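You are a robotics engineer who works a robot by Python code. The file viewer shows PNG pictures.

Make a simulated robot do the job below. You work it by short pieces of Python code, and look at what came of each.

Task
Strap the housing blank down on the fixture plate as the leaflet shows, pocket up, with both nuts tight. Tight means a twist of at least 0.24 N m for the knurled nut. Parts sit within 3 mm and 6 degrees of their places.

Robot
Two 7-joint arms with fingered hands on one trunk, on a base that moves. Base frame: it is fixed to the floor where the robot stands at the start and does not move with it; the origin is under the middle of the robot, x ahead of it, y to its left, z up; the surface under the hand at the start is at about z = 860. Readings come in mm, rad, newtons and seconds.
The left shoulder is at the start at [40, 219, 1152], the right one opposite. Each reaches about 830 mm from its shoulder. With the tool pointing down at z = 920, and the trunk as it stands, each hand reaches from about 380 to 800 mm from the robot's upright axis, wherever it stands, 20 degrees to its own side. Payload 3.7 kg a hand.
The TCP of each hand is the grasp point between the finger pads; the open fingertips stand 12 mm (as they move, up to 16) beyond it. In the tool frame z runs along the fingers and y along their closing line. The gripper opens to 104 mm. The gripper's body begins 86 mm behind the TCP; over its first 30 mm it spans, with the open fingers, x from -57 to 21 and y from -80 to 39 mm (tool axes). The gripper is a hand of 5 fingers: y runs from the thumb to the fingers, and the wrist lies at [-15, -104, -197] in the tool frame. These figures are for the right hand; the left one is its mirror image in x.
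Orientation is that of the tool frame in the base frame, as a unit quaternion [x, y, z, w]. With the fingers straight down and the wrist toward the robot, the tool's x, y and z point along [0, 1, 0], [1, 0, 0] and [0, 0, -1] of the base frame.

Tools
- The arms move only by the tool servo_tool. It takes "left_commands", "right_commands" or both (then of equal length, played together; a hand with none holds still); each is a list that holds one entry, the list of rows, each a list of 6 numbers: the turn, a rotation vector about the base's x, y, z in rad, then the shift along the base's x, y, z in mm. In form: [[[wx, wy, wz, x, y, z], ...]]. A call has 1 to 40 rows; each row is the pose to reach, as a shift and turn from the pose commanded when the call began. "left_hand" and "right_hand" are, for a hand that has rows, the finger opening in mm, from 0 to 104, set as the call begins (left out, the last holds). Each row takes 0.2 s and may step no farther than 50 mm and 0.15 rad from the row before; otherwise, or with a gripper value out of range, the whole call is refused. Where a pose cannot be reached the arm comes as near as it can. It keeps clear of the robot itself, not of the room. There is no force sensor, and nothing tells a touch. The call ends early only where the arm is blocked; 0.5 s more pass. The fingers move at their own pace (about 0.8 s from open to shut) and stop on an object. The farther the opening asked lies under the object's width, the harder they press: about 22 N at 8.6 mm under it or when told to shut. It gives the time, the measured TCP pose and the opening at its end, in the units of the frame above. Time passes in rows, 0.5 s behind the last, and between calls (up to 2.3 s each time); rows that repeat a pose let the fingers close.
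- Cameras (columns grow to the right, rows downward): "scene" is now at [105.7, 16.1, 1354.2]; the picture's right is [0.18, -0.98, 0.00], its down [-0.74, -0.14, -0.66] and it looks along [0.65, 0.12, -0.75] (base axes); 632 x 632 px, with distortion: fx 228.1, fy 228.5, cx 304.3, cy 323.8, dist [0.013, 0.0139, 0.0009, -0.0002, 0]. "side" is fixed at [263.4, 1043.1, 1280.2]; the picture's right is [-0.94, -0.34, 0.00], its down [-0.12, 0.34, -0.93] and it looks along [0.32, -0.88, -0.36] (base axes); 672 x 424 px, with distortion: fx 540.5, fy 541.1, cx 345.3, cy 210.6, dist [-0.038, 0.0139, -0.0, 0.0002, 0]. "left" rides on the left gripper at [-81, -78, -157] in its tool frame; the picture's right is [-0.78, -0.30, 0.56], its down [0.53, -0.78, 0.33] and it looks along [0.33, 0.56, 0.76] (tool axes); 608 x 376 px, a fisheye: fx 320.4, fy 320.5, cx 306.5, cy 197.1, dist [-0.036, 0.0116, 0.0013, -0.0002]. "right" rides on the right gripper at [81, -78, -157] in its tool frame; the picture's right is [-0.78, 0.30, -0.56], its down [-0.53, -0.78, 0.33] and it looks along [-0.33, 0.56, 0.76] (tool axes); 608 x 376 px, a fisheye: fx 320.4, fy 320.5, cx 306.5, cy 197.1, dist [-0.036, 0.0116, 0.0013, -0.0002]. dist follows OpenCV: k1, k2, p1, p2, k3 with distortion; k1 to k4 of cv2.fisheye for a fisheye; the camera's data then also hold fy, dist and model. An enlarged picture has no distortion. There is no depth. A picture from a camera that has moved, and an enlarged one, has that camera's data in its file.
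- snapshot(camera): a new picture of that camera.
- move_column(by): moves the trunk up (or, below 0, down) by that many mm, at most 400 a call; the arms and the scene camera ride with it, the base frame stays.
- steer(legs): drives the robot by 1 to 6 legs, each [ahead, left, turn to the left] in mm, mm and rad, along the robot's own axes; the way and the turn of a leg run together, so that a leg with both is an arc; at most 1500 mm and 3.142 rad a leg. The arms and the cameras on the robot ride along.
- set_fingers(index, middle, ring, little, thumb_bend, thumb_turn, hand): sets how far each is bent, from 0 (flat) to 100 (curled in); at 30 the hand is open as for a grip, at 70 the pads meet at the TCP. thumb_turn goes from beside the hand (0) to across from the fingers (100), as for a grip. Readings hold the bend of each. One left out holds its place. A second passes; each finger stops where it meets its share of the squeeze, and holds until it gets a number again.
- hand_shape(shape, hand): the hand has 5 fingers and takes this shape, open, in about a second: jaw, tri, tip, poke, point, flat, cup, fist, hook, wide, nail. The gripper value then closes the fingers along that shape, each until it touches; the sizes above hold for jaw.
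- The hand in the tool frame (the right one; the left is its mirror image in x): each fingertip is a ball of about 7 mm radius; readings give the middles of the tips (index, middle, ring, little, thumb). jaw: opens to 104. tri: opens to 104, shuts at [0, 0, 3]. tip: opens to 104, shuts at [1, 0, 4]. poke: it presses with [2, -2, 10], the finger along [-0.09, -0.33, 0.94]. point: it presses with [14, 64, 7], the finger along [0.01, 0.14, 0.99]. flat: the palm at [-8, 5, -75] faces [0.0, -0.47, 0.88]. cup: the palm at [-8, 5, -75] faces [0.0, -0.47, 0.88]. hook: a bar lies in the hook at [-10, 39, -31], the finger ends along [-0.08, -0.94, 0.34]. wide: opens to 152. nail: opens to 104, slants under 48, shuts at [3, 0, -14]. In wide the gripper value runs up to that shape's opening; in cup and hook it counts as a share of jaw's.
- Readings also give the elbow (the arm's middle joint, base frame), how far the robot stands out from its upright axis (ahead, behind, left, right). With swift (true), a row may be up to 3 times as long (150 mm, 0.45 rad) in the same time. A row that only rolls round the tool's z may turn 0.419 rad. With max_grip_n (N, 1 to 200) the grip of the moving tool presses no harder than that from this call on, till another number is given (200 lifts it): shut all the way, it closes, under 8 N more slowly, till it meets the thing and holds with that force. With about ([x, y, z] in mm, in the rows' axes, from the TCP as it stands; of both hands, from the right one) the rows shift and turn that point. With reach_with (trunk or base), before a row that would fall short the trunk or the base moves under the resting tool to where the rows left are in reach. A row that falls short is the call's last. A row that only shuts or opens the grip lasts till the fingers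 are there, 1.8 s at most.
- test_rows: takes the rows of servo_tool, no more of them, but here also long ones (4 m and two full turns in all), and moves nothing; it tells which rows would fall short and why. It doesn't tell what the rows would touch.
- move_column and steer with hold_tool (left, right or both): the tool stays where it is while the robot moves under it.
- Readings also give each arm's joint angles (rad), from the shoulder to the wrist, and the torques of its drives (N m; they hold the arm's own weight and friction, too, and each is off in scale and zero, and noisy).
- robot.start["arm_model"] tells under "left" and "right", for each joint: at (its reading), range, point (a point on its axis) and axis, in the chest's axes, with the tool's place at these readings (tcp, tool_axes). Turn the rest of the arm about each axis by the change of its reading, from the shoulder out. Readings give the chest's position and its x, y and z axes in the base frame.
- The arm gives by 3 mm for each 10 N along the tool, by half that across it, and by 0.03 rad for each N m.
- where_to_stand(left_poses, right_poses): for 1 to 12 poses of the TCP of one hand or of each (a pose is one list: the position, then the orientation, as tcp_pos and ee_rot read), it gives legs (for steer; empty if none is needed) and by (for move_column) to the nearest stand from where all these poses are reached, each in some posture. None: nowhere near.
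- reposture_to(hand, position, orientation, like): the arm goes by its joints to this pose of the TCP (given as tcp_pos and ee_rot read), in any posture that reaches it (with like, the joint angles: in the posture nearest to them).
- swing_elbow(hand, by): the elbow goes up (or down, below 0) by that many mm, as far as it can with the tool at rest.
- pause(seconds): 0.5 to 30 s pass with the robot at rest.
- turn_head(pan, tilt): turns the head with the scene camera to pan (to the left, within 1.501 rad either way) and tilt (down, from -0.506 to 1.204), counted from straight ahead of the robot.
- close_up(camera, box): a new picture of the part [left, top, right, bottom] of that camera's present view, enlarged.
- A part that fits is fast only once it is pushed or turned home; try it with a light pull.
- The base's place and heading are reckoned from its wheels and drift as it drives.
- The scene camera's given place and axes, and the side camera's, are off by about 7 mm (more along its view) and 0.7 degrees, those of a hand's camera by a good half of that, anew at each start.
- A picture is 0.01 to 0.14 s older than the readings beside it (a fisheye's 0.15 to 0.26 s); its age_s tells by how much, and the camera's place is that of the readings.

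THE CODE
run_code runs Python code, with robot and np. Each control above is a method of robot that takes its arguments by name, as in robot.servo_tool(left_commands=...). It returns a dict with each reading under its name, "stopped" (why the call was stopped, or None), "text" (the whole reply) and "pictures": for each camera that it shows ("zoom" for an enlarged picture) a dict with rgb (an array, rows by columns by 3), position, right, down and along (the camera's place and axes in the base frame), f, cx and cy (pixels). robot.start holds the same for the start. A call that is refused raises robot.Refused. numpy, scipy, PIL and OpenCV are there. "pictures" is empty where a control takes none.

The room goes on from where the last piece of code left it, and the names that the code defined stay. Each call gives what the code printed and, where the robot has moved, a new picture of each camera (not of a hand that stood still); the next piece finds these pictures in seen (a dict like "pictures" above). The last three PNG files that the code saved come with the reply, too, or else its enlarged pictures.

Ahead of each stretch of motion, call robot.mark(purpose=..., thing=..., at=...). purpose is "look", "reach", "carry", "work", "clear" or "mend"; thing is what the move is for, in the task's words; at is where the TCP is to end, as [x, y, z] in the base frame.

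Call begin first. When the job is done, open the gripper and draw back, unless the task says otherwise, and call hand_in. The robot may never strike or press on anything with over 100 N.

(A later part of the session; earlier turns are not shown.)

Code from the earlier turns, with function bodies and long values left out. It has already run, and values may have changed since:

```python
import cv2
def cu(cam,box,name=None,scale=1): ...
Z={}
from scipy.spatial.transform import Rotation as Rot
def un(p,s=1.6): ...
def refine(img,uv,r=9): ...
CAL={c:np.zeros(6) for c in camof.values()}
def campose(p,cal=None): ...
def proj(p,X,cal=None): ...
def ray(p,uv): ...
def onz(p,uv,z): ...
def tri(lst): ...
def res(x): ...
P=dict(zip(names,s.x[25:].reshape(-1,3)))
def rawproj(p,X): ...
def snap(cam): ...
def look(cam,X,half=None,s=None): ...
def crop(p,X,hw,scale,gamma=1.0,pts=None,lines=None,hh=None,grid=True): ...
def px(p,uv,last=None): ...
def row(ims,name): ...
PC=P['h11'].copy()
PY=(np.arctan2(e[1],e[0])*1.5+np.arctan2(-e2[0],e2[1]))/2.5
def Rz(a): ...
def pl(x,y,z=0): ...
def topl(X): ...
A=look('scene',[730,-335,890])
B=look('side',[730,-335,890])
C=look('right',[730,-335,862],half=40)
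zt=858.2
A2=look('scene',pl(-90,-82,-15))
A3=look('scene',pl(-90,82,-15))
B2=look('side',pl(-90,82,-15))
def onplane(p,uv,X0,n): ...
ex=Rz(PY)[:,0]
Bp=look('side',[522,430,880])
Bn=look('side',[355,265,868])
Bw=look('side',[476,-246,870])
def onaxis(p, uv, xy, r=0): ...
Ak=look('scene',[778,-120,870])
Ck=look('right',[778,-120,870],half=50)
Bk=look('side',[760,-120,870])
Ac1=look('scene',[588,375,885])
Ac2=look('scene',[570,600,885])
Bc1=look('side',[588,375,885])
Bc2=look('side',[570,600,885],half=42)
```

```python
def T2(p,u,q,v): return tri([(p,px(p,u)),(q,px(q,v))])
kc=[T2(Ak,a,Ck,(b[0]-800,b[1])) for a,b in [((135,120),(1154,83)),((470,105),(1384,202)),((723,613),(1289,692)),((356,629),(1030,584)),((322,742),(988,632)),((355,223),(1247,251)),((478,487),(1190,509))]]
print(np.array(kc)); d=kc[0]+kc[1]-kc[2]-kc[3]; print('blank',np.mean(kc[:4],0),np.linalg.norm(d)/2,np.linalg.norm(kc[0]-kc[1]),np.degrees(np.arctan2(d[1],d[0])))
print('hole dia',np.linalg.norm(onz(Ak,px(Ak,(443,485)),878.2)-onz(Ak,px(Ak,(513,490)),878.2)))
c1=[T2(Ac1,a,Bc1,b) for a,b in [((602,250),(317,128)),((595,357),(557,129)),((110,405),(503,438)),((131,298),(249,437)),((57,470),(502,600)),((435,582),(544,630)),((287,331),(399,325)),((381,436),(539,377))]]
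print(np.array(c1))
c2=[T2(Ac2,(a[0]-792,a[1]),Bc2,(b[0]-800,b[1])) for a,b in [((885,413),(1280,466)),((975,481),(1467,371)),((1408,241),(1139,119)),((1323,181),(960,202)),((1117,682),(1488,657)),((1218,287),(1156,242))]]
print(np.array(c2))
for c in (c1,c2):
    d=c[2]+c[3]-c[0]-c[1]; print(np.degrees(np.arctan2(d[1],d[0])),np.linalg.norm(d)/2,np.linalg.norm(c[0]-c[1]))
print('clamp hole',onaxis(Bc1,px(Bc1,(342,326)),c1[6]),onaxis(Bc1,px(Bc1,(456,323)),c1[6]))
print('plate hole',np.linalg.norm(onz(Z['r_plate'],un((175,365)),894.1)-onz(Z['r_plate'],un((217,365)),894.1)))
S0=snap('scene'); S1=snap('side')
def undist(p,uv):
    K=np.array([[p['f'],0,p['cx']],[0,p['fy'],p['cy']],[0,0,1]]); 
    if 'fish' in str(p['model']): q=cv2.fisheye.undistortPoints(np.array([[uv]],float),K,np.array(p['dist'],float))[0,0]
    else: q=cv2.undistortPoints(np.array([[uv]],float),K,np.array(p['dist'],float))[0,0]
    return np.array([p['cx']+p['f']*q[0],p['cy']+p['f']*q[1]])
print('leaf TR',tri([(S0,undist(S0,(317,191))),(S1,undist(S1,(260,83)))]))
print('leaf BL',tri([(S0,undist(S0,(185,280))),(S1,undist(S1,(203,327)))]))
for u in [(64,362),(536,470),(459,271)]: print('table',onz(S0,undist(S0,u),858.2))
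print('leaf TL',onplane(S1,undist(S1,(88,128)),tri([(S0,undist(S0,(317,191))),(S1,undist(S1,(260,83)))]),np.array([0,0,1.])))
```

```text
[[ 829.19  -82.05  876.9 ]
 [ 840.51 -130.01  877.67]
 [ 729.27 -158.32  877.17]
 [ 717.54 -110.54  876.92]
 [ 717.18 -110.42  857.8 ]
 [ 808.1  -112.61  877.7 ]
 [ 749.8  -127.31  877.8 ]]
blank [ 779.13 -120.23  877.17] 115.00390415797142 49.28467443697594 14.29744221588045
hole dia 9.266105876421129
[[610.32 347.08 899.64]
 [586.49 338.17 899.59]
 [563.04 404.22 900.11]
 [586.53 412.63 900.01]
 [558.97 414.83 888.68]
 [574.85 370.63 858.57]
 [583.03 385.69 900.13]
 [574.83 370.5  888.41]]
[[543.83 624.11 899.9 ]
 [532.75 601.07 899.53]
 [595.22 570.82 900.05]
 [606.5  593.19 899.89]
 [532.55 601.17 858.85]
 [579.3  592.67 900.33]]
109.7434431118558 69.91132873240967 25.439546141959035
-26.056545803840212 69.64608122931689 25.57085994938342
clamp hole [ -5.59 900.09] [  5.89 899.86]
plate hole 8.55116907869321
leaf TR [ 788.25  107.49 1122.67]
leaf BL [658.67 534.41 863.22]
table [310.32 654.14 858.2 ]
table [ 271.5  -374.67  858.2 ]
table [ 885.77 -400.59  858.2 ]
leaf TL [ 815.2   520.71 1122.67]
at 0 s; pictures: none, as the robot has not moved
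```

```python
AM=robot.start['arm_model']; ST=robot.start
def fk(h,q,full=False):
    m=AM[h]; R=np.eye(3); t=np.zeros(3); pts=[];axs=[]
    for i in range(7):
        a=np.array(m['axis'][i]);a/=np.linalg.norm(a);p=np.array(m['point'][i])
        pts.append(R@p+t);axs.append(R@a)
        Ri=Rot.from_rotvec(a*(q[i]-m['at'][i])).as_matrix()
        t=R@(p-Ri@p)+t;R=R@Ri
    X=R@np.array(m['tcp'])+t; Q=R@np.array(m['tool_axes']).T
    return (X,Q,np.array(pts),np.array(axs)) if full else (X,Q)
def tool(hd,pitch=0,roll=0):
    # heading of tool y (deg); pitch: fingers tip forward (toward heading); roll about tool y
    R0=np.array([[0,1,0],[1,0,0],[0,0,-1.]])
    return Rz(np.radians(hd))@Rot.from_rotvec([0,-np.radians(pitch),0]).as_matrix()@Rot.from_rotvec([np.radians(roll),0,0]).as_matrix()@R0
def quat(R): return Rot.from_matrix(R).as_quat().tolist()
def ik(h,X,R,q0,chest=(3.6,0.8,1151.7),yaw=0,it=60):
    Xc=Rz(-yaw)@(np.array(X)-np.array(chest)); Rc=Rz(-yaw)@R; q=np.array(q0,float); lo,hi=np.array(AM[h]['range']).T; lo=lo+.03;hi=hi-.03
    for k in range(it):
        x,Q,pts,axs=fk(h,q,True)
        e=np.r_[(Xc-x)/300,Rot.from_matrix(Rc@Q.T).as_rotvec()]
        if np.linalg.norm(e)<5e-4:break
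        J=np.r_[np.cross(axs,x-pts).T/300,axs.T]; free=np.ones(7,bool)
        for _ in range(3):
            Jf=J*free; dq=Jf.T@np.linalg.solve(Jf@Jf.T+2e-3*np.eye(6),e)
            bad=((q<=lo+1e-6)&(dq<0))|((q>=hi-1e-6)&(dq>0))
            if not bad.any():break
            free&=~bad
        dq*=min(1,0.3/max(1e-9,np.abs(dq).max())); q=np.clip(q+dq,lo,hi)
    return q,np.linalg.norm(e[:3])*300,np.linalg.norm(e[3:]),Rz(yaw)@pts[3]+np.array(chest)
for u in [(412,470),(420,560)]: print('wall foot',onz(S0,undist(S0,u),0),onz(S0,undist(S0,u),80))
for u in [(388,490),(398,480),(203,440)]: print('leg',onz(S0,undist(S0,u),0))
for u in [(308,480),(375,555),(245,520),(360,515)]: print('base',onz(S0,undist(S0,u),150),onz(S0,undist(S0,u),280))
a=cu('scene',[200,400,560,632],'a.png',1.5); b=cu('side',[440,100,672,424],'b.png',1.5); c=cu('side',[280,0,672,250],'c.png',1.5)
```

```text
wall foot [ 424.3  -470.24    0.  ] [ 405.76 -441.41   80.  ]
wall foot [ 117.44 -455.86    0.  ] [ 117.07 -427.89   80.  ]
leg [ 319.35 -347.62    0.  ]
leg [ 368.58 -397.99    0.  ]
leg [360.02 624.22   0.  ]
base [266.42  31.53 150.  ] [249.62  29.91 280.  ]
base [  95.99 -246.24  150.  ] [  97.64 -217.79  280.  ]
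base [ 96.36 254.72 150.  ] [ 97.97 228.94 280.  ]
base [ 193.73 -192.02  150.  ] [ 184.79 -169.44  280.  ]
at 0 s; pictures: a.png, b.png, c.png
```

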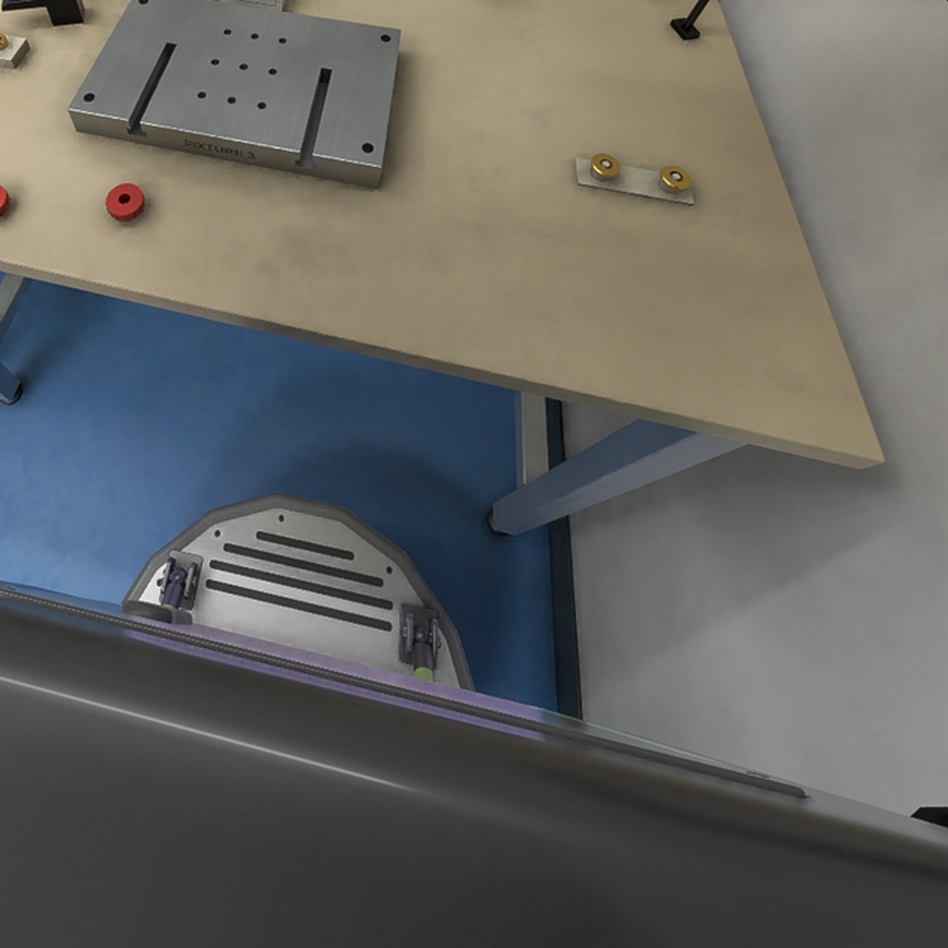

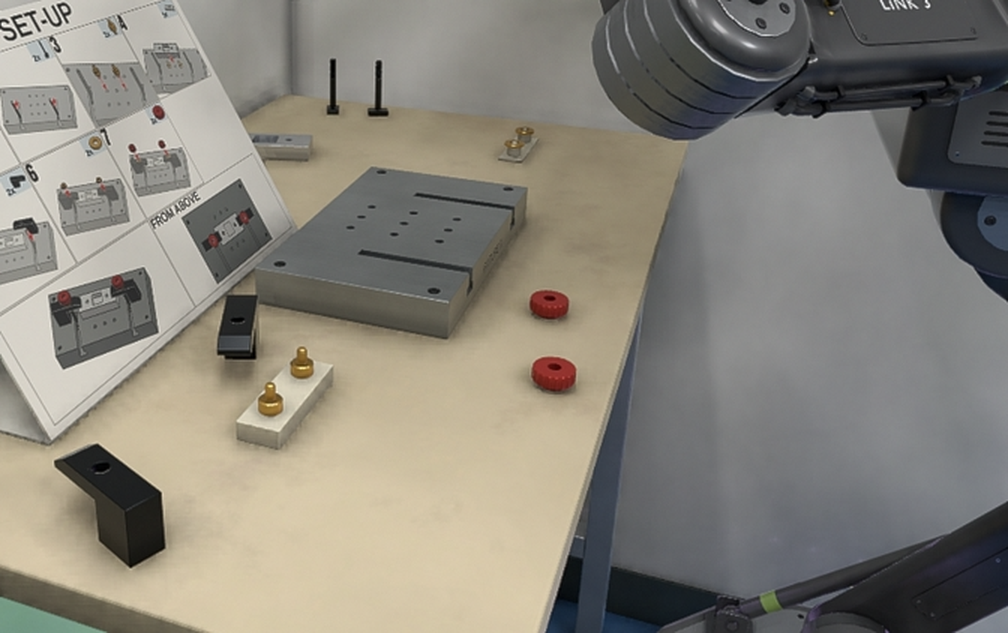

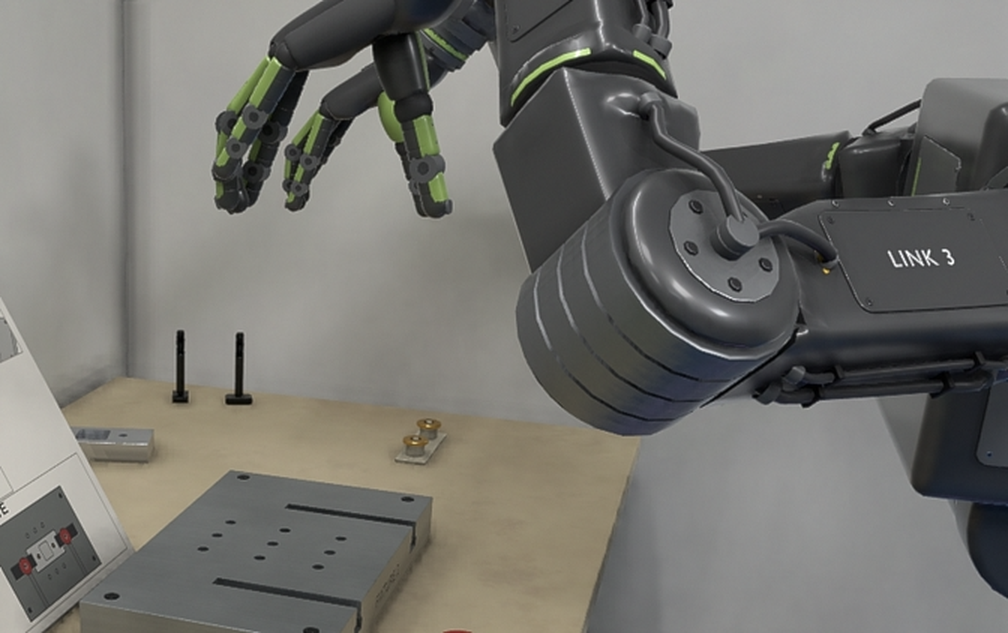

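```python
import time
def sweep(h,X,chest,yaw=0,h0=None,pitch=0,roll=0,lim=200,step=10,verbose=False):
    sg=1 if h=='right' else -1
    h0=20*sg if h0 is None else h0
    q0,e,a,el=ik(h,X,tool(h0,pitch,roll),AM[h]['at'],chest,yaw,100)
    if e>1.5 or a>.01: return None
    out=[]
    for s in (-1,1):
        q=q0;last=h0
        for d in range(step,lim+1,step):
            q,e,a,el=ik(h,X,tool(h0+s*d,pitch,roll),q,chest,yaw,25)
            if e>1.5 or a>.01:break
            last=h0+s*d
            if verbose: print(last,q,el)
        out.append(last)
    return out
t=time.time()
keys=[('b1','right',[762.6,-329.3,897],-20),('b2','right',[697.8,-341.4,897],-20),('blank','right',[779,-120,868],-20),('mouthR','right',pl(-115,-82,16),50),('mouthL','right',pl(-115,82,16),60),('nutR','right',pl(0,-82,54),20),('nutL','left',pl(0,82,54),-10),('nutR_l','left',pl(0,-82,54),-30),('w2','right',[475,-276,872],0),('n1','left',[365,205,868],-50),('n1r','right',[365,205,868],60),('n2','left',[342,325,868],-50),('c2','left',[560,602,885],40)]
for ch in [(3.6,0.8,1152),(60,80,1152),(100,110,1152),(100,110,1230)]:
    print(ch,{k:sweep(h,X,ch,h0=h0,step=15) for k,h,X,h0 in keys},round(time.time()-t))
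```

```text
(3.6, 0.8, 1152) {'b1': None, 'b2': [-65, 25], 'blank': None, 'mouthR': [-85, 245], 'mouthL': [0, 135], 'nutR': [-85, 140], 'nutL': [-190, 140], 'nutR_l': [-165, 135], 'w2': [-120, 195], 'n1': [-245, 70], 'n1r': [0, 150], 'n2': [-230, 10], 'c2': [-20, 100]} 2
(60, 80, 1152) {'b1': [-50, 10], 'b2': [-95, 40], 'blank': [-35, 25], 'mouthR': [-55, 245], 'mouthL': [-30, 195], 'nutR': [-115, 215], 'nutL': [-205, 125], 'nutR_l': [-210, 105], 'w2': [-120, 195], 'n1': None, 'n1r': [-30, 210], 'n2': [-245, -50], 'c2': [-65, 145]} 3
(100, 110, 1152) {'b1': [-80, 25], 'b2': [-110, 55], 'blank': [-65, 55], 'mouthR': None, 'mouthL': [-45, 225], 'nutR': [-115, 215], 'nutL': [-205, 110], 'nutR_l': [-225, 90], 'w2': [-120, 195], 'n1': None, 'n1r': [-45, 255], 'n2': None, 'c2': [-125, 175]} 5
(100, 110, 1230) {'b1': [-65, 10], 'b2': [-110, 40], 'blank': [-65, 40], 'mouthR': [-40, 245], 'mouthL': [-15, 225], 'nutR': [-85, 215], 'nutL': [-205, 80], 'nutR_l': [-225, 90], 'w2': [-120, 90], 'n1': [-245, -50], 'n1r': [-30, 255], 'n2': [-245, -50], 'c2': [-95, 175]} 6
at 0 s; pictures: none, as the robot has not moved
```

```python
def RR(st,h): return Rot.from_quat(st[h+'_ee_rot']).as_matrix()
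def tips(st,h): return np.array(st[h+'_tcp_pos'])+np.array(st[h+'_fingertips'])@RR(st,h).T
p=look('side',np.array(ST['left_tcp_pos'])+[0,0,30],half=55)
crop(p,np.array(ST['left_tcp_pos'])+[0,0,30],300,2,0.7,pts=list(tips(ST,'left'))+list(tips(ST,'right')),hh=200).save('a.png')
p=look('scene',np.array(ST['right_tcp_pos'])+[0,0,30])
crop(p,np.array(ST['right_tcp_pos'])+[0,0,30],300,1.7,0.7,pts=tips(ST,'right')).save('b.png')
p=look('right',np.array(ST['right_tcp_pos']),half=130)
crop(p,(304,304),300,1.7,0.7,pts=tips(ST,'right')).save('c.png')
```

```text
at 0 s; pictures: a.png, b.png, c.png
```

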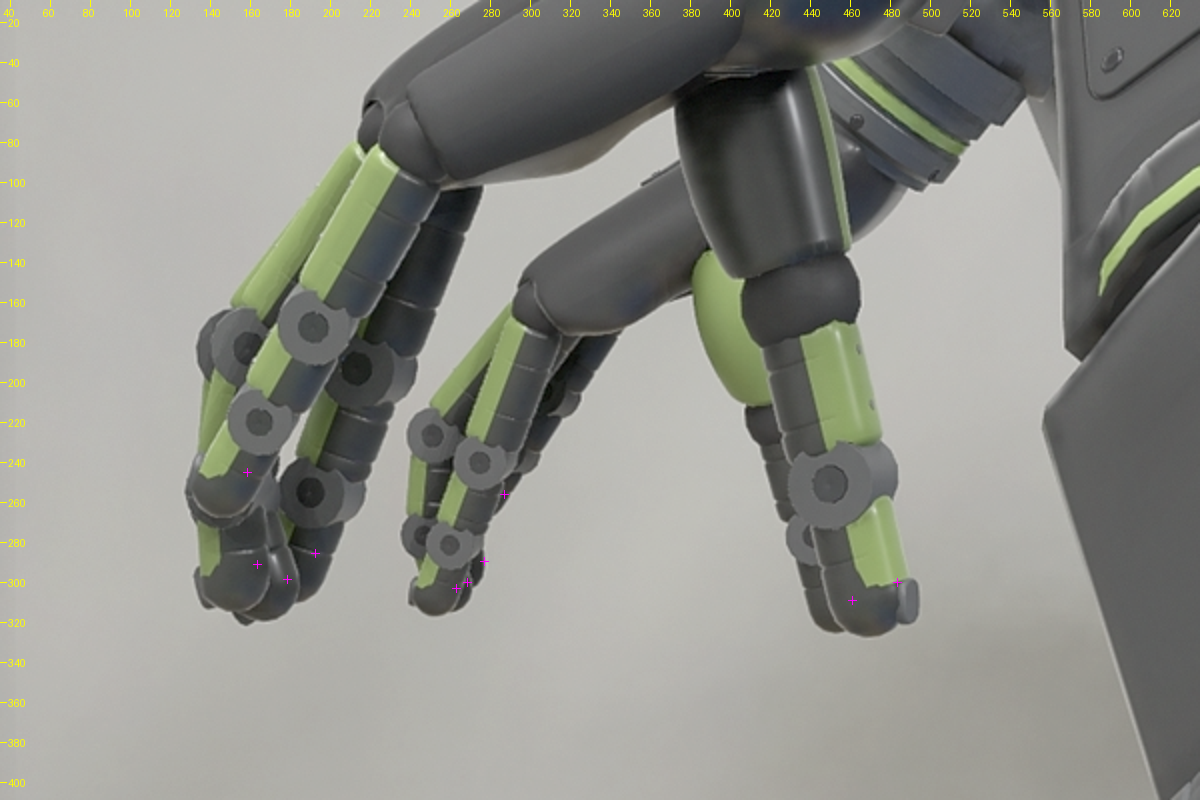

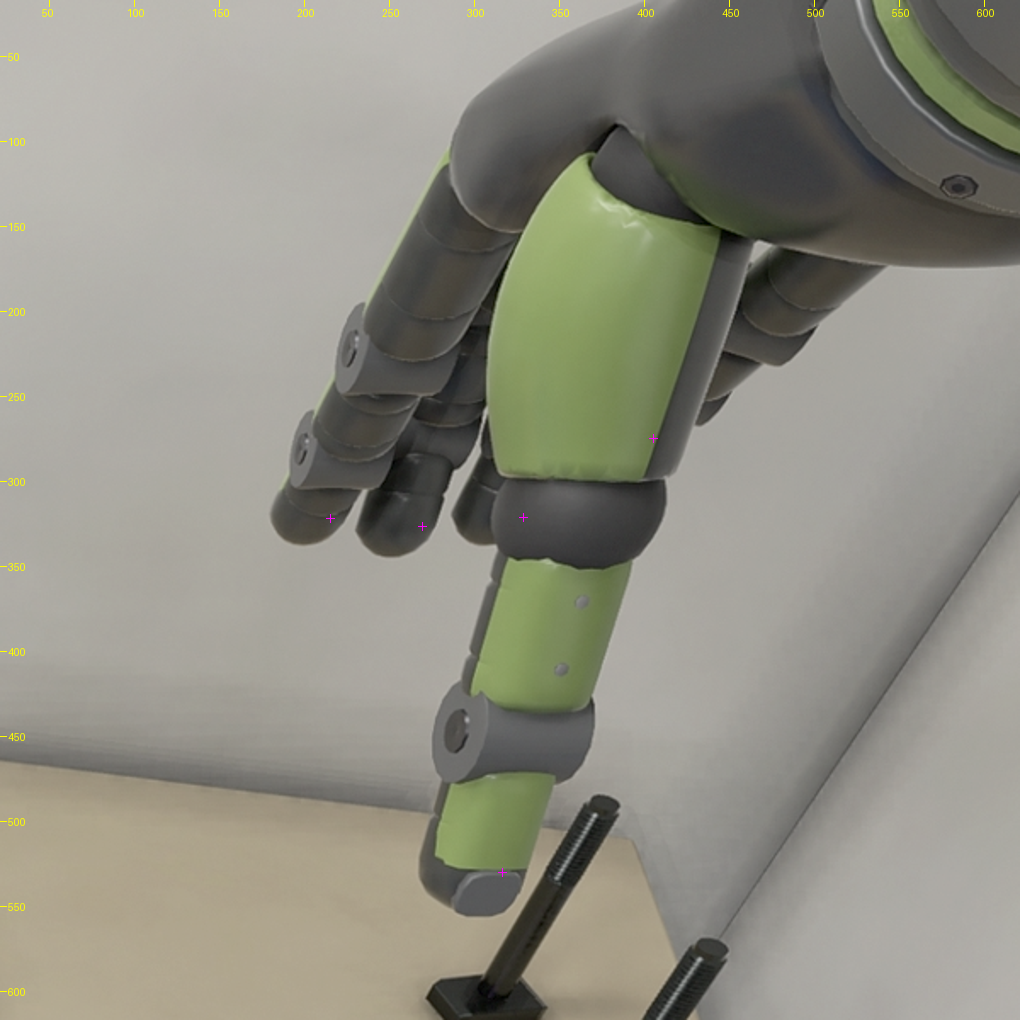

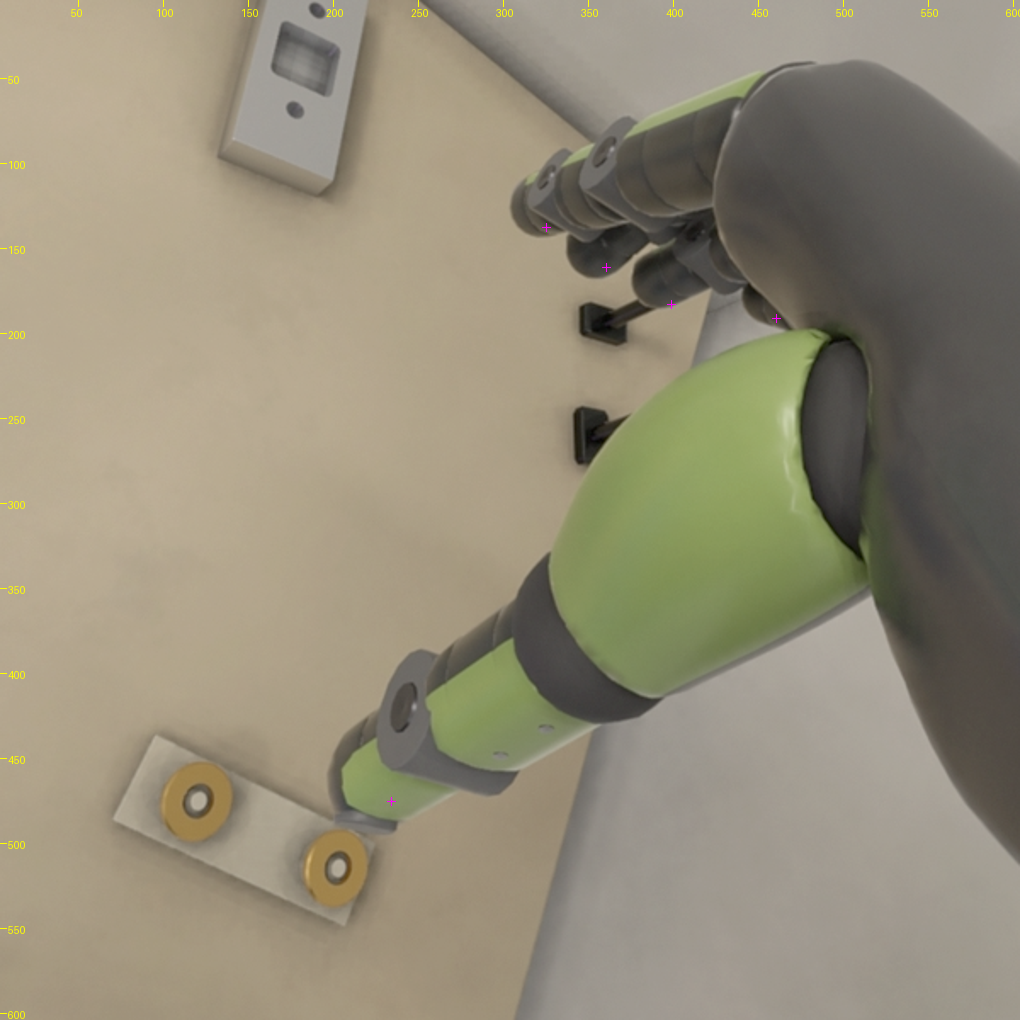

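```python
CMD={h:[np.array(ST[h+'_tcp_pos'],float),RR(ST,h)] for h in ('left','right')}
def rel(h,X,R): return np.r_[Rot.from_matrix(R@CMD[h][1].T).as_rotvec(),np.array(X,float)-CMD[h][0]].tolist()
def test(h,poses,shift=(0,0,0),show=True):
    rows=[rel(h,np.array(X,float)-np.array(shift),R) for X,R in poses]
    r=robot.test_rows(**{h+'_commands':[rows]})
    if show: print(r['text'])
    return r
for sh in [(70,95,0),(95,100,0)]:
    print('=====',sh)
    r=test('right',[([698,-341,1000],tool(10)),([698,-341,897],tool(10)),([698,-341,960],tool(10)),(pl(-115,-82,90),tool(-13)),(pl(-115,-82,16),tool(-13)),(pl(0,-82,16),tool(-13)),(pl(0,-82,100),tool(-13)),
      ([762,-329,990],tool(-15)),([762,-329,897],tool(-15)),([762,-329,980],tool(-15)),(pl(-115,82,90),tool(54)),(pl(-115,82,16),tool(54)),(pl(0,82,16),tool(54)),(pl(0,82,100),tool(54))],sh)
    r=test('right',[([779,-120,950],tool(-75.7,0,-30)),([779,-120,870],tool(-75.7,0,-30)),([779,-120,960],tool(-75.7,0,-30)),(pl(0,0,90),tool(-2,0,-30)),(pl(0,0,20),tool(-2,0,-30))],sh)
    r=test('right',[([779,-120,950],tool(-75.7)),([779,-120,870],tool(-75.7))],sh)
    r=test('left',[([365,205,950],tool(-60)),([365,205,870],tool(-60)),([342,325,950],tool(-60)),([342,325,870],tool(-60)),([560,602,950],tool(64)),([560,602,885],tool(64))],sh)
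print(tool(-75.7,0,-30)[:,2],r.keys())
```

```text
===== (70, 95, 0)
every row is in reach
right fingertips at the last pose, as now bent (base frame): [[482.0, 170.0, 993.0], [496.0, 160.0, 992.0], [510.0, 150.0, 996.0], [521.0, 140.0, 1015.0], [418.0, 71.0, 993.0]]
right hand would fall short: row 1, 2, 3, 4 (row 1: the arm is stretched; short by 80.0 mm and 0.454 rad; another posture of the arm reaches the last pose; with reach_with the robot looks for a place from which the rows are in reach)
right fingertips at the last pose, as now bent (base frame): [[508.0, 39.0, 910.0], [508.0, 24.0, 918.0], [508.0, 11.0, 930.0], [506.0, 8.0, 954.0], [391.0, 38.0, 914.0]]
right hand would fall short: row 1, 2 (row 1: the arm is stretched; short by 21.0 mm and 0.105 rad; no clear posture reaches the last pose from here; it does with the base 100.0 mm ahead and 0.0 to the left; it does with the tool turned by [0.122, -0.506, 0.0] rad about the base axes; with reach_with the robot looks for a place from which the rows are in reach)
right fingertips at the last pose, as now bent (base frame): [[728.0, -269.0, 869.0], [712.0, -275.0, 868.0], [695.0, -279.0, 872.0], [680.0, -280.0, 891.0], [693.0, -157.0, 869.0]]
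left hand would fall short: row 1, 2, 3, 4 (row 1: joint 4 at its end (1 is at the shoulder); short by 44.0 mm and 0.14 rad; another posture of the arm reaches the last pose; with reach_with the robot looks for a place from which the rows are in reach)
left fingertips at the last pose, as now bent (base frame): [[520.0, 557.0, 883.0], [505.0, 565.0, 882.0], [490.0, 574.0, 886.0], [476.0, 577.0, 905.0], [463.0, 454.0, 884.0]]
===== (95, 100, 0)
every row is in reach
right fingertips at the last pose, as now bent (base frame): [[457.0, 165.0, 993.0], [471.0, 155.0, 992.0], [485.0, 145.0, 996.0], [496.0, 135.0, 1015.0], [393.0, 66.0, 993.0]]
right hand would fall short: row 1, 2, 3, 4 (row 1: the arm is stretched; short by 63.0 mm and 0.384 rad; another posture of the arm reaches the last pose; with reach_with the robot looks for a place from which the rows are in reach)
right fingertips at the last pose, as now bent (base frame): [[483.0, 34.0, 910.0], [483.0, 19.0, 918.0], [483.0, 6.0, 930.0], [481.0, 3.0, 954.0], [366.0, 33.0, 914.0]]
right hand would fall short: row 2 (row 2: the arm is stretched; short by 30.0 mm and 0.0 rad; the last pose is in reach with the trunk moved by -50.0 mm; with reach_with the robot looks for a place from which the rows are in reach)
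right fingertips at the last pose, as now bent (base frame): [[703.0, -274.0, 869.0], [687.0, -280.0, 868.0], [670.0, -284.0, 872.0], [655.0, -285.0, 891.0], [668.0, -162.0, 869.0]]
left hand would fall short: row 1, 2, 3, 4, 5 (row 1: joint 4 at its end (1 is at the shoulder); short by 100.0 mm and 0.332 rad; another posture of the arm reaches the last pose; with reach_with the robot looks for a place from which the rows are in reach)
left fingertips at the last pose, as now bent (base frame): [[495.0, 552.0, 883.0], [480.0, 560.0, 882.0], [465.0, 569.0, 886.0], [451.0, 572.0, 905.0], [438.0, 449.0, 884.0]]
[-0.48 -0.12 -0.87] dict_keys(['stopped', 'text', 'left hand would fall short', 'left fingertips at the last pose, as now bent (base frame)', 'pictures'])
at 0 s; pictures: scene, side
```

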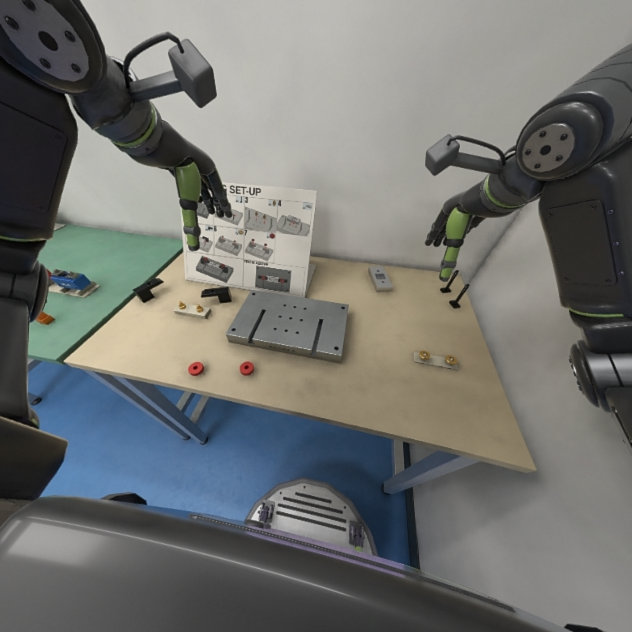

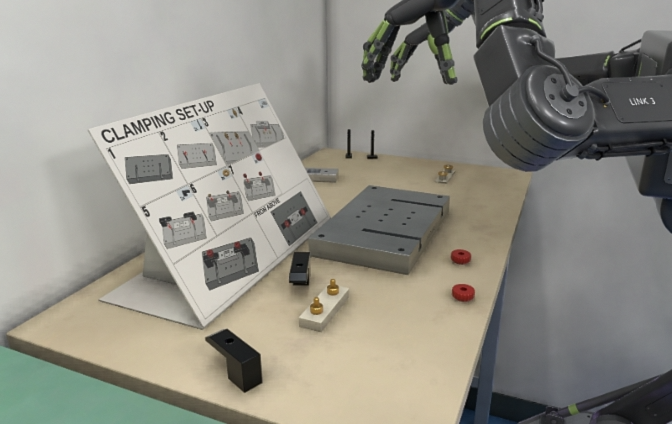

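```python
for u in [(602,185),(627,235),(636,255),(655,268)]:
    print([onplane(S1,undist(S1,u),[0,y,0],np.array([0,1.,0])).round() .tolist() for y in (150,80)])
for sh in [(70,95,-60),(110,95,-40),(130,95,0),(130,95,-50)]:
    print(sh); r=test('right',[([700,-120,1000],tool(-40)),([770,-120,930],tool(-75.7)),([779,-120,868],tool(-75.7))],sh,False); print(r['text'].split('\n')[0])
```

```text
[[161.0, 150.0, 1003.0], [153.0, 80.0, 981.0]]
[[110.0, 150.0, 924.0], [98.0, 80.0, 896.0]]
[[91.0, 150.0, 891.0], [77.0, 80.0, 860.0]]
[[59.0, 150.0, 873.0], [43.0, 80.0, 841.0]]
(70, 95, -60)
right hand would fall short: row 2, 3 (row 2: the arm is stretched; short by 14.0 mm and 0.087 rad; no clear posture reaches the last pose from here; it does with the base 100.0 mm ahead and 0.0 to the left; it does with the tool turned by [0.122, -0.506, 0.0] rad about the base axes; with reach_with the robot looks for a place from which the rows are in reach)
(110, 95, -40)
every row is in reach
(130, 95, 0)
every row is in reach
(130, 95, -50)
every row is in reach
at 0 s; pictures: scene, side
```

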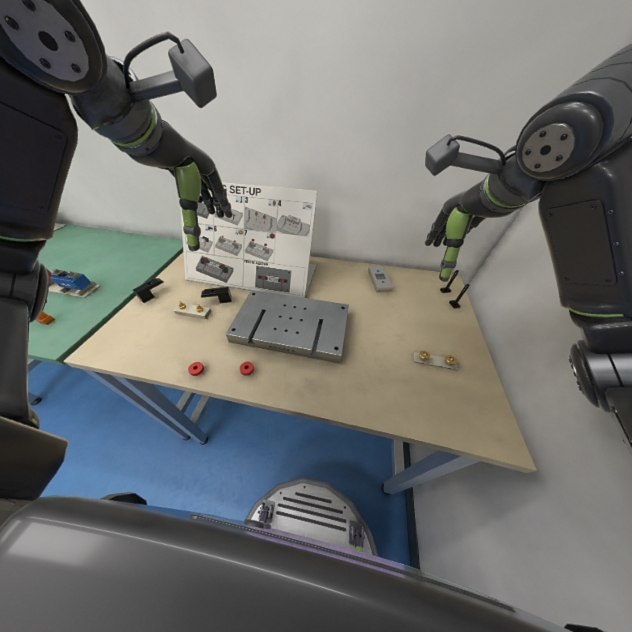

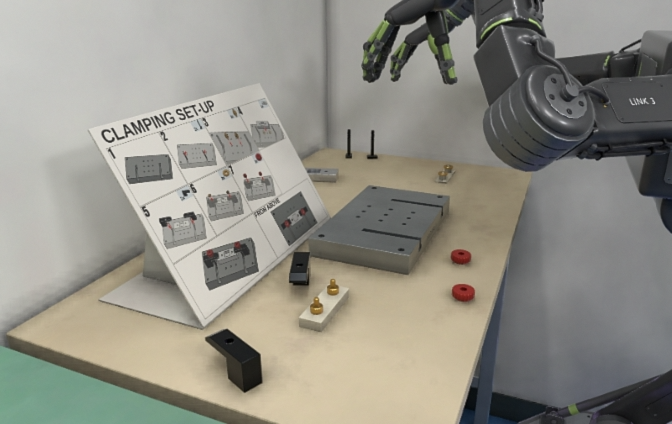

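```python
robot.mark(purpose="reach",thing="first T-bolt",at=[698,-341,897])
r=robot.steer(legs=[[75,96,0]]); print(r['text'])
r=robot.hand_shape(shape='tri',hand='right'); print(r['text']); ST=r
```

```text
time_s: 1.9
left_tcp_pos: [528.7, 338.1, 1170.6]
left_ee_rot: [0.708, 0.707, -0.002, 0.001]
left_finger_gap: 103.6
left_shape: jaw
left_bend: [30.0, 30.0, 30.0, 30.0, 30.0, 97.0]
left_fingertips: [[-5.6, 58.3, 2.0], [11.3, 58.9, 5.0], [27.8, 59.9, 0.1], [42.5, 57.4, -19.1], [0.1, -59.7, 1.5]]
left_joint angles: [1.553, 0.834, -0.728, 1.946, 1.258, -1.998, 0.857]
left_joint torques: [16.94, -0.09, 3.19, -0.92, -0.84, 0.31, 0.12]
left_elbow: [339.3, 541.1, 1161.7]
right_tcp_pos: [602.7, -64.7, 1111.8]
right_ee_rot: [0.707, 0.707, -0.002, -0.002]
right_finger_gap: 103.5
right_shape: jaw
right_bend: [30.0, 30.0, 30.0, 30.0, 30.0, 97.0]
right_fingertips: [[6.6, 57.5, 3.4], [-11.3, 59.0, 4.1], [-28.0, 58.1, 0.0], [-42.6, 56.4, -18.3], [-0.7, -58.5, 2.7]]
right_joint angles: [1.316, 0.469, -0.639, 1.785, 0.81, -2.016, 0.749]
right_joint torques: [14.15, 0.67, 2.72, 2.67, -0.62, 0.34, 0.21]
right_elbow: [397.7, -255.8, 1095.7]
trunk travel left (down, up): [-389.0, 83.0]
robot x, y, heading: [74.5, 98.3, -0.003]
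stands out: [604.0, 350.0, 526.0, 427.0]
chest position: [79.2, 100.2, 1151.1]
chest axes: [[1.0, -0.0003, -0.0027], [0.0002, 1.0, -0.0009], [0.0027, 0.0009, 1.0]]
head pan, tilt: [0.185, 0.845]
time_s: 2.8
left_tcp_pos: [527.8, 338.1, 1170.5]
left_ee_rot: [0.708, 0.707, -0.001, 0.0]
left_finger_gap: 103.6
left_shape: jaw
left_bend: [30.0, 30.0, 30.0, 30.0, 30.0, 97.0]
left_fingertips: [[-5.6, 58.3, 2.0], [11.3, 58.9, 5.0], [27.8, 59.9, 0.1], [42.5, 57.4, -19.1], [0.1, -59.7, 1.5]]
left_joint angles: [1.553, 0.834, -0.73, 1.946, 1.257, -1.998, 0.855]
left_joint torques: [16.2, -0.39, 2.78, -1.1, -1.01, 0.4, 0.07]
left_elbow: [339.3, 541.1, 1161.7]
right_tcp_pos: [602.4, -66.5, 1112.4]
right_ee_rot: [0.708, 0.706, -0.001, -0.001]
right_finger_gap: 102.1
right_shape: tri
right_bend: [31.0, 30.0, 94.0, 92.0, 30.0, 97.0]
right_fingertips: [[8.5, 58.4, 2.4], [-9.3, 58.6, 4.5], [-25.4, -7.3, -52.5], [-36.6, -9.2, -54.9], [-0.7, -58.5, 2.7]]
right_joint angles: [1.316, 0.469, -0.639, 1.784, 0.81, -2.016, 0.749]
right_joint torques: [14.44, 0.43, 2.43, 2.01, -0.74, 0.52, 0.17]
right_elbow: [397.7, -255.8, 1095.7]
trunk travel left (down, up): [-389.0, 83.0]
robot x, y, heading: [74.4, 98.2, -0.003]
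stands out: [604.0, 351.0, 525.0, 427.0]
chest position: [78.4, 98.6, 1151.0]
chest axes: [[1.0, -0.0004, -0.0023], [0.0004, 1.0, -0.0005], [0.0023, 0.0005, 1.0]]
head pan, tilt: [0.185, 0.845]
at 3 s; pictures: scene, right, left, side
```

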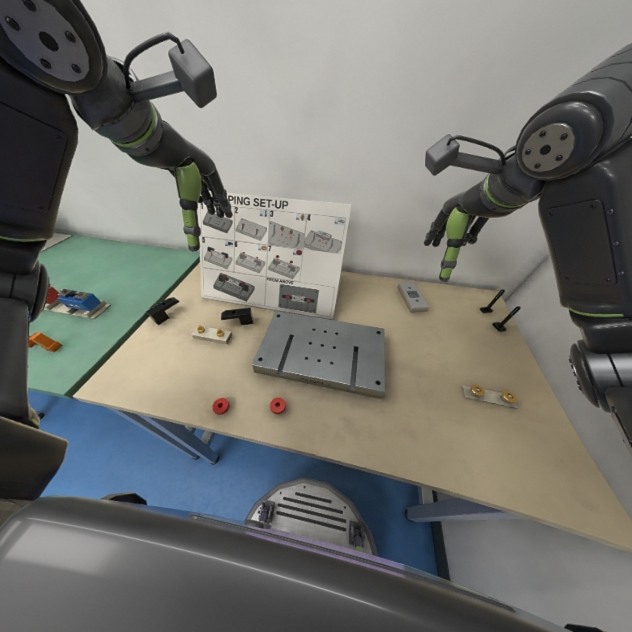

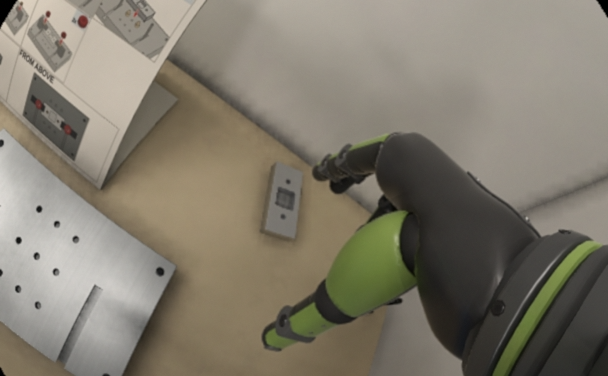

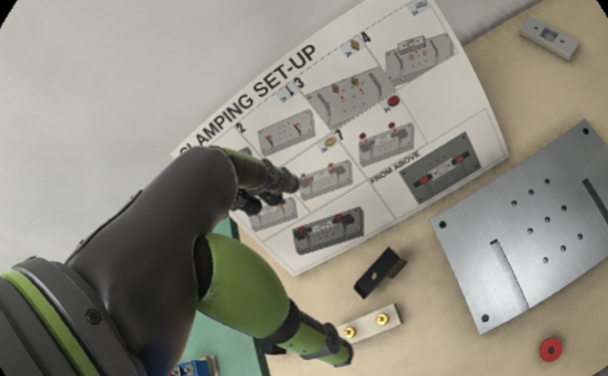

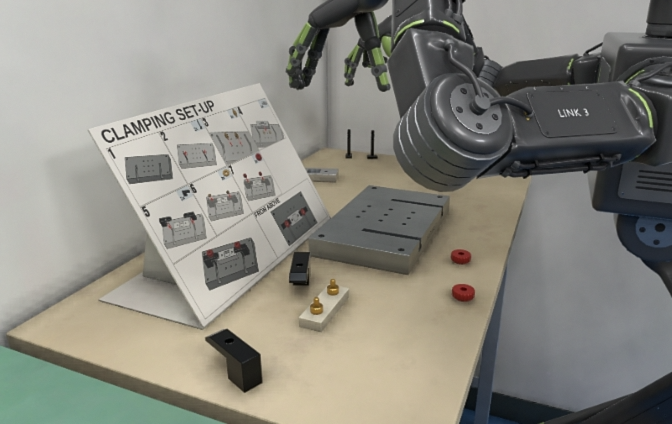

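```python
from scipy.ndimage import map_coordinates, gaussian_filter
DR={0:np.zeros(3),1:np.zeros(3)}; STAND=1
for p in list(Z.values())+[A,B,C,A2,A3,B2,Bp,Bn,Bw,Ak,Ck,Bk,Ac1,Ac2,Bc1,Bc2,S0,S1]: p['stand']=0
def drift(k,dr=None):
    d=(dr or DR)[k]; c=np.array([500,100,0.]); R=Rz(d[2]); return R, c-R@c+np.array([d[0],d[1],0])
def campose(p,cal=None,dr=None,nz=None):
    c=(cal or CAL)[p['cam']]+(p.get('nz',0) if nz is None else nz)
    if 'R0' not in p:
        R=np.c_[p['right'],p['down'],p['along']]; U,_,Vt=np.linalg.svd(R); p['R0']=U@Vt
    R=p['R0']; o=np.array(p['position'])+R@c[:3]; R=R@Rot.from_rotvec(c[3:]).as_matrix()
    if p['cam']!='side':
        D,t=drift(p.setdefault('stand',STAND),dr); o=D@o+t; R=D@R
    return o,R
def proj(p,X,cal=None,dr=None,nz=None):
    o,R=campose(p,cal,dr,nz); q=(np.array(X,float)-o)@R
    return np.stack([p['cx']+p['f']*q[...,0]/q[...,2],p['cy']+p['f']*q[...,1]/q[...,2]],-1)
def circ(X,r,n=48,R=np.eye(3)):
    a=np.linspace(0,2*np.pi,n+1); return np.array(X,float)+(r*np.c_[np.cos(a),np.sin(a),0*a])@R.T
def gray(p):
    if 'g' not in p: p['g']=gaussian_filter(p['rgb'].astype(float).mean(2),0.7)
    return p['g']
def samp(g,U): return map_coordinates(g,[U[...,1],U[...,0]],order=1,mode='nearest')
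def fitrim(p,X,r,sh=(0,0),w=None,sign=1):
    g=gray(p); c=proj(p,X); U=proj(p,circ(X,r,40))[:-1]; V=U-c; rad=np.linalg.norm(V,axis=1)
    Tn=np.roll(U,-1,0)-np.roll(U,1,0); N=np.c_[Tn[:,1],-Tn[:,0]]; N/=np.linalg.norm(N,axis=1)[:,None]; N*=np.sign((N*V).sum(1))[:,None]
    sh=np.array(sh,float); w=w or max(2.0,rad.min()*0.35); ds=0
    for it in range(3):
        s=np.arange(-w,w+.01,.25); Q=U[:,None]+sh+N[:,None]*(s[None,:,None]+ds)
        G=(samp(g,Q+N[:,None]*.7)-samp(g,Q-N[:,None]*.7)); G=G*sign if sign else np.abs(G)
        k=G.argmax(1); m=G.max(1); Wt=np.clip(G-0.6*m[:,None],0,None)+1e-9; off=(Wt*s).sum(1)/Wt.sum(1)
        wt=np.clip(m/max(np.percentile(m,60),1),0,1)
        for j in range(4):
            M=np.c_[N,np.ones(len(N))]; x=np.linalg.lstsq(M*wt[:,None],off*wt,rcond=None)[0]; e=off-M@x
            wt=np.clip(m/max(np.percentile(m,60),1),0,1)/np.sqrt(1+(e/.4)**2)
        sh+=x[:2]; ds+=x[2]
    return c+sh,np.median(np.abs(e)),np.percentile(m,30),ds/rad.mean()*r
PF={f'h{i}{j}':([45*(i-1),30*(1-j),0],4.4) for i in range(3) for j in range(3)}
PF.update(FL=([72,135,.3],5.5),FR=([72,-135,.3],5.5),NL=([-72,135,.3],5.5),NR=([-72,-135,.3],5.5))
def findplate(p,rng=25,only=None):
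    g=gray(p);H,W=g.shape; o,R=campose(p)
    vis=[n for n in (only or PF) if (pl(*PF[n][0])-o)@R[:,2]>20 and (lambda u:(u.min(0)>3).all() and u[:,0].max()<W-3 and u[:,1].max()<H-3)(proj(p,circ(pl(*PF[n][0]),6,8)))]
    if not vis: return {}
    I=np.array([proj(p,circ(pl(*PF[n][0]),PF[n][1]*.7,12)) for n in vis]); O=np.array([proj(p,circ(pl(*PF[n][0]),PF[n][1]*1.35,12)) for n in vis])
    S=np.mgrid[-rng:rng+1:1.5,-rng:rng+1:1.5].reshape(2,-1).T
    sc=np.clip(samp(g,O[None]+S[:,None,None])-samp(g,I[None]+S[:,None,None]),-30,30).mean((1,2)); s0=S[sc.argmax()]
    out={}
    for i,n in enumerate(vis):
        S2=s0+np.mgrid[-5:6,-5:6].reshape(2,-1).T
        sc=np.clip(samp(g,O[i][None]+S2[:,None])-samp(g,I[i][None]+S2[:,None]),-60,60).mean(1)
        u,e,m,dr=fitrim(p,pl(*PF[n][0]),PF[n][1],S2[sc.argmax()])
        if e<.45 and m>4 and abs(dr)<.7: out[n]=u
    return out
SH=[]  # shots: (picture, {name:uv})
for k in ['sc_plate','si_plate','l_plate','r_plate']:
    d=findplate(Z[k],4); SH.append((Z[k],d)); print(k,{n:(u-proj(Z[k],pl(*PF[n][0]))).round(1).tolist() for n,u in d.items()})
N1=[look('scene',PC,half=70),look('left',PC,half=90),look('right',PC,half=90)]
for p in N1:
    d=findplate(p); SH.append((p,d)); print(p['cam'],{n:(u-proj(p,pl(*PF[n][0]))).round(1).tolist() for n,u in d.items()})
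TR=tips(ST,'right');TL=tips(ST,'left')
F1=look('right',TR[:2].mean(0),half=40); F2=look('scene',TR[[0,4]].mean(0),half=52); F3=look('side',TR[[0,4]].mean(0)); F4=look('left',TL[:2].mean(0),half=40); F5=look('scene',TL[[0,4]].mean(0),half=52)
def ball(p,X,r):
    o,_=campose(p); z=np.array(X)-o; z/=np.linalg.norm(z); x=np.cross(z,[0.1,0.2,1]);x/=np.linalg.norm(x); return circ(X,r,32,np.c_[x,np.cross(z,x),z])
row([crop(F1,TR[:2].mean(0),250,1.6,.7,lines=[ball(F1,t,7) for t in TR]),crop(F4,TL[:2].mean(0),250,1.6,.7,lines=[ball(F4,t,7) for t in TL])],'a.png')
row([crop(F2,TR[[0,4]].mean(0),200,2,.7,lines=[ball(F2,t,7) for t in TR]),crop(F5,TL[[0,4]].mean(0),200,2,.7,lines=[ball(F5,t,7) for t in TL])],'b.png')
crop(F3,(336,211),336,2,.7,hh=211,lines=[ball(F3,t,7) for t in list(TR)+list(TL)]).save('c.png')
```

```text
sc_plate {'h00': [0.1, -0.1], 'h01': [0.1, -0.1], 'h02': [0.0, -0.0], 'h10': [0.1, -0.1], 'h11': [0.1, -0.0], 'h12': [0.0, 0.0], 'h20': [0.1, -0.0], 'h21': [-0.0, -0.0], 'h22': [-0.0, 0.0], 'FL': [0.2, -0.1], 'FR': [-0.2, 0.2], 'NL': [0.3, -0.2], 'NR': [-0.2, 0.0]}
si_plate {'h00': [-0.1, -0.2], 'h01': [-0.1, -0.1], 'h02': [-0.1, -0.0], 'h10': [-0.1, -0.1], 'h11': [-0.0, -0.1], 'h12': [-0.1, -0.0], 'h20': [0.1, -0.1], 'h21': [0.0, -0.0], 'h22': [0.1, 0.0], 'FL': [0.3, -0.2], 'FR': [0.1, 0.4], 'NL': [-0.1, -0.3], 'NR': [-0.1, 0.3]}
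l_plate {'h00': [0.3, 0.4], 'h01': [0.3, 0.4], 'h02': [0.2, 0.4], 'h10': [0.1, 0.2], 'h11': [0.1, 0.2], 'h12': [0.1, 0.2], 'h20': [-0.1, -0.0], 'h21': [-0.1, -0.0], 'h22': [-0.1, -0.0], 'FL': [-0.3, -0.0], 'FR': [-0.1, -0.0], 'NL': [0.2, 0.3], 'NR': [-0.1, 0.4]}
r_plate {'h01': [0.2, 0.0], 'h02': [0.0, -0.0], 'h10': [0.2, 0.0], 'h11': [0.1, 0.1], 'h12': [0.0, 0.0], 'h20': [0.1, 0.0], 'h21': [0.0, 0.1], 'h22': [-0.0, 0.1], 'FL': [0.4, 0.1], 'FR': [-0.3, 0.0], 'NR': [-0.3, -0.1]}
scene {'h00': [-1.2, -1.5], 'h01': [-1.3, -1.5], 'h02': [-1.5, -1.4], 'h10': [-1.1, -1.2], 'h11': [-1.3, -1.3], 'h12': [-1.4, -1.2], 'h20': [-1.1, -1.1], 'h21': [-1.2, -1.1], 'h22': [-1.4, -1.0], 'FL': [-0.7, -1.0], 'FR': [-1.8, -0.8], 'NL': [-0.7, -1.6], 'NR': [-2.2, -1.5]}
left {'h00': [-1.3, 0.9], 'h01': [-1.5, 0.9], 'h02': [-1.6, 1.0], 'h10': [-1.1, 0.9], 'h11': [-1.2, 0.9], 'h12': [-1.3, 0.9], 'h20': [-0.9, 0.7], 'h21': [-1.0, 0.7], 'h22': [-1.0, 0.7], 'FR': [-1.2, 0.8], 'NL': [-0.8, 0.5]}
right {'h00': [-2.7, 3.9], 'h01': [-2.2, 4.0], 'h02': [-1.8, 4.0], 'h10': [-1.7, 3.1], 'h11': [-1.5, 3.3], 'h12': [-1.1, 3.4], 'h20': [-1.1, 2.6], 'h21': [-0.9, 2.7], 'h22': [-0.7, 2.9], 'NR': [-1.4, 4.7]}
at 3 s; pictures: a.png, b.png, c.png
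```

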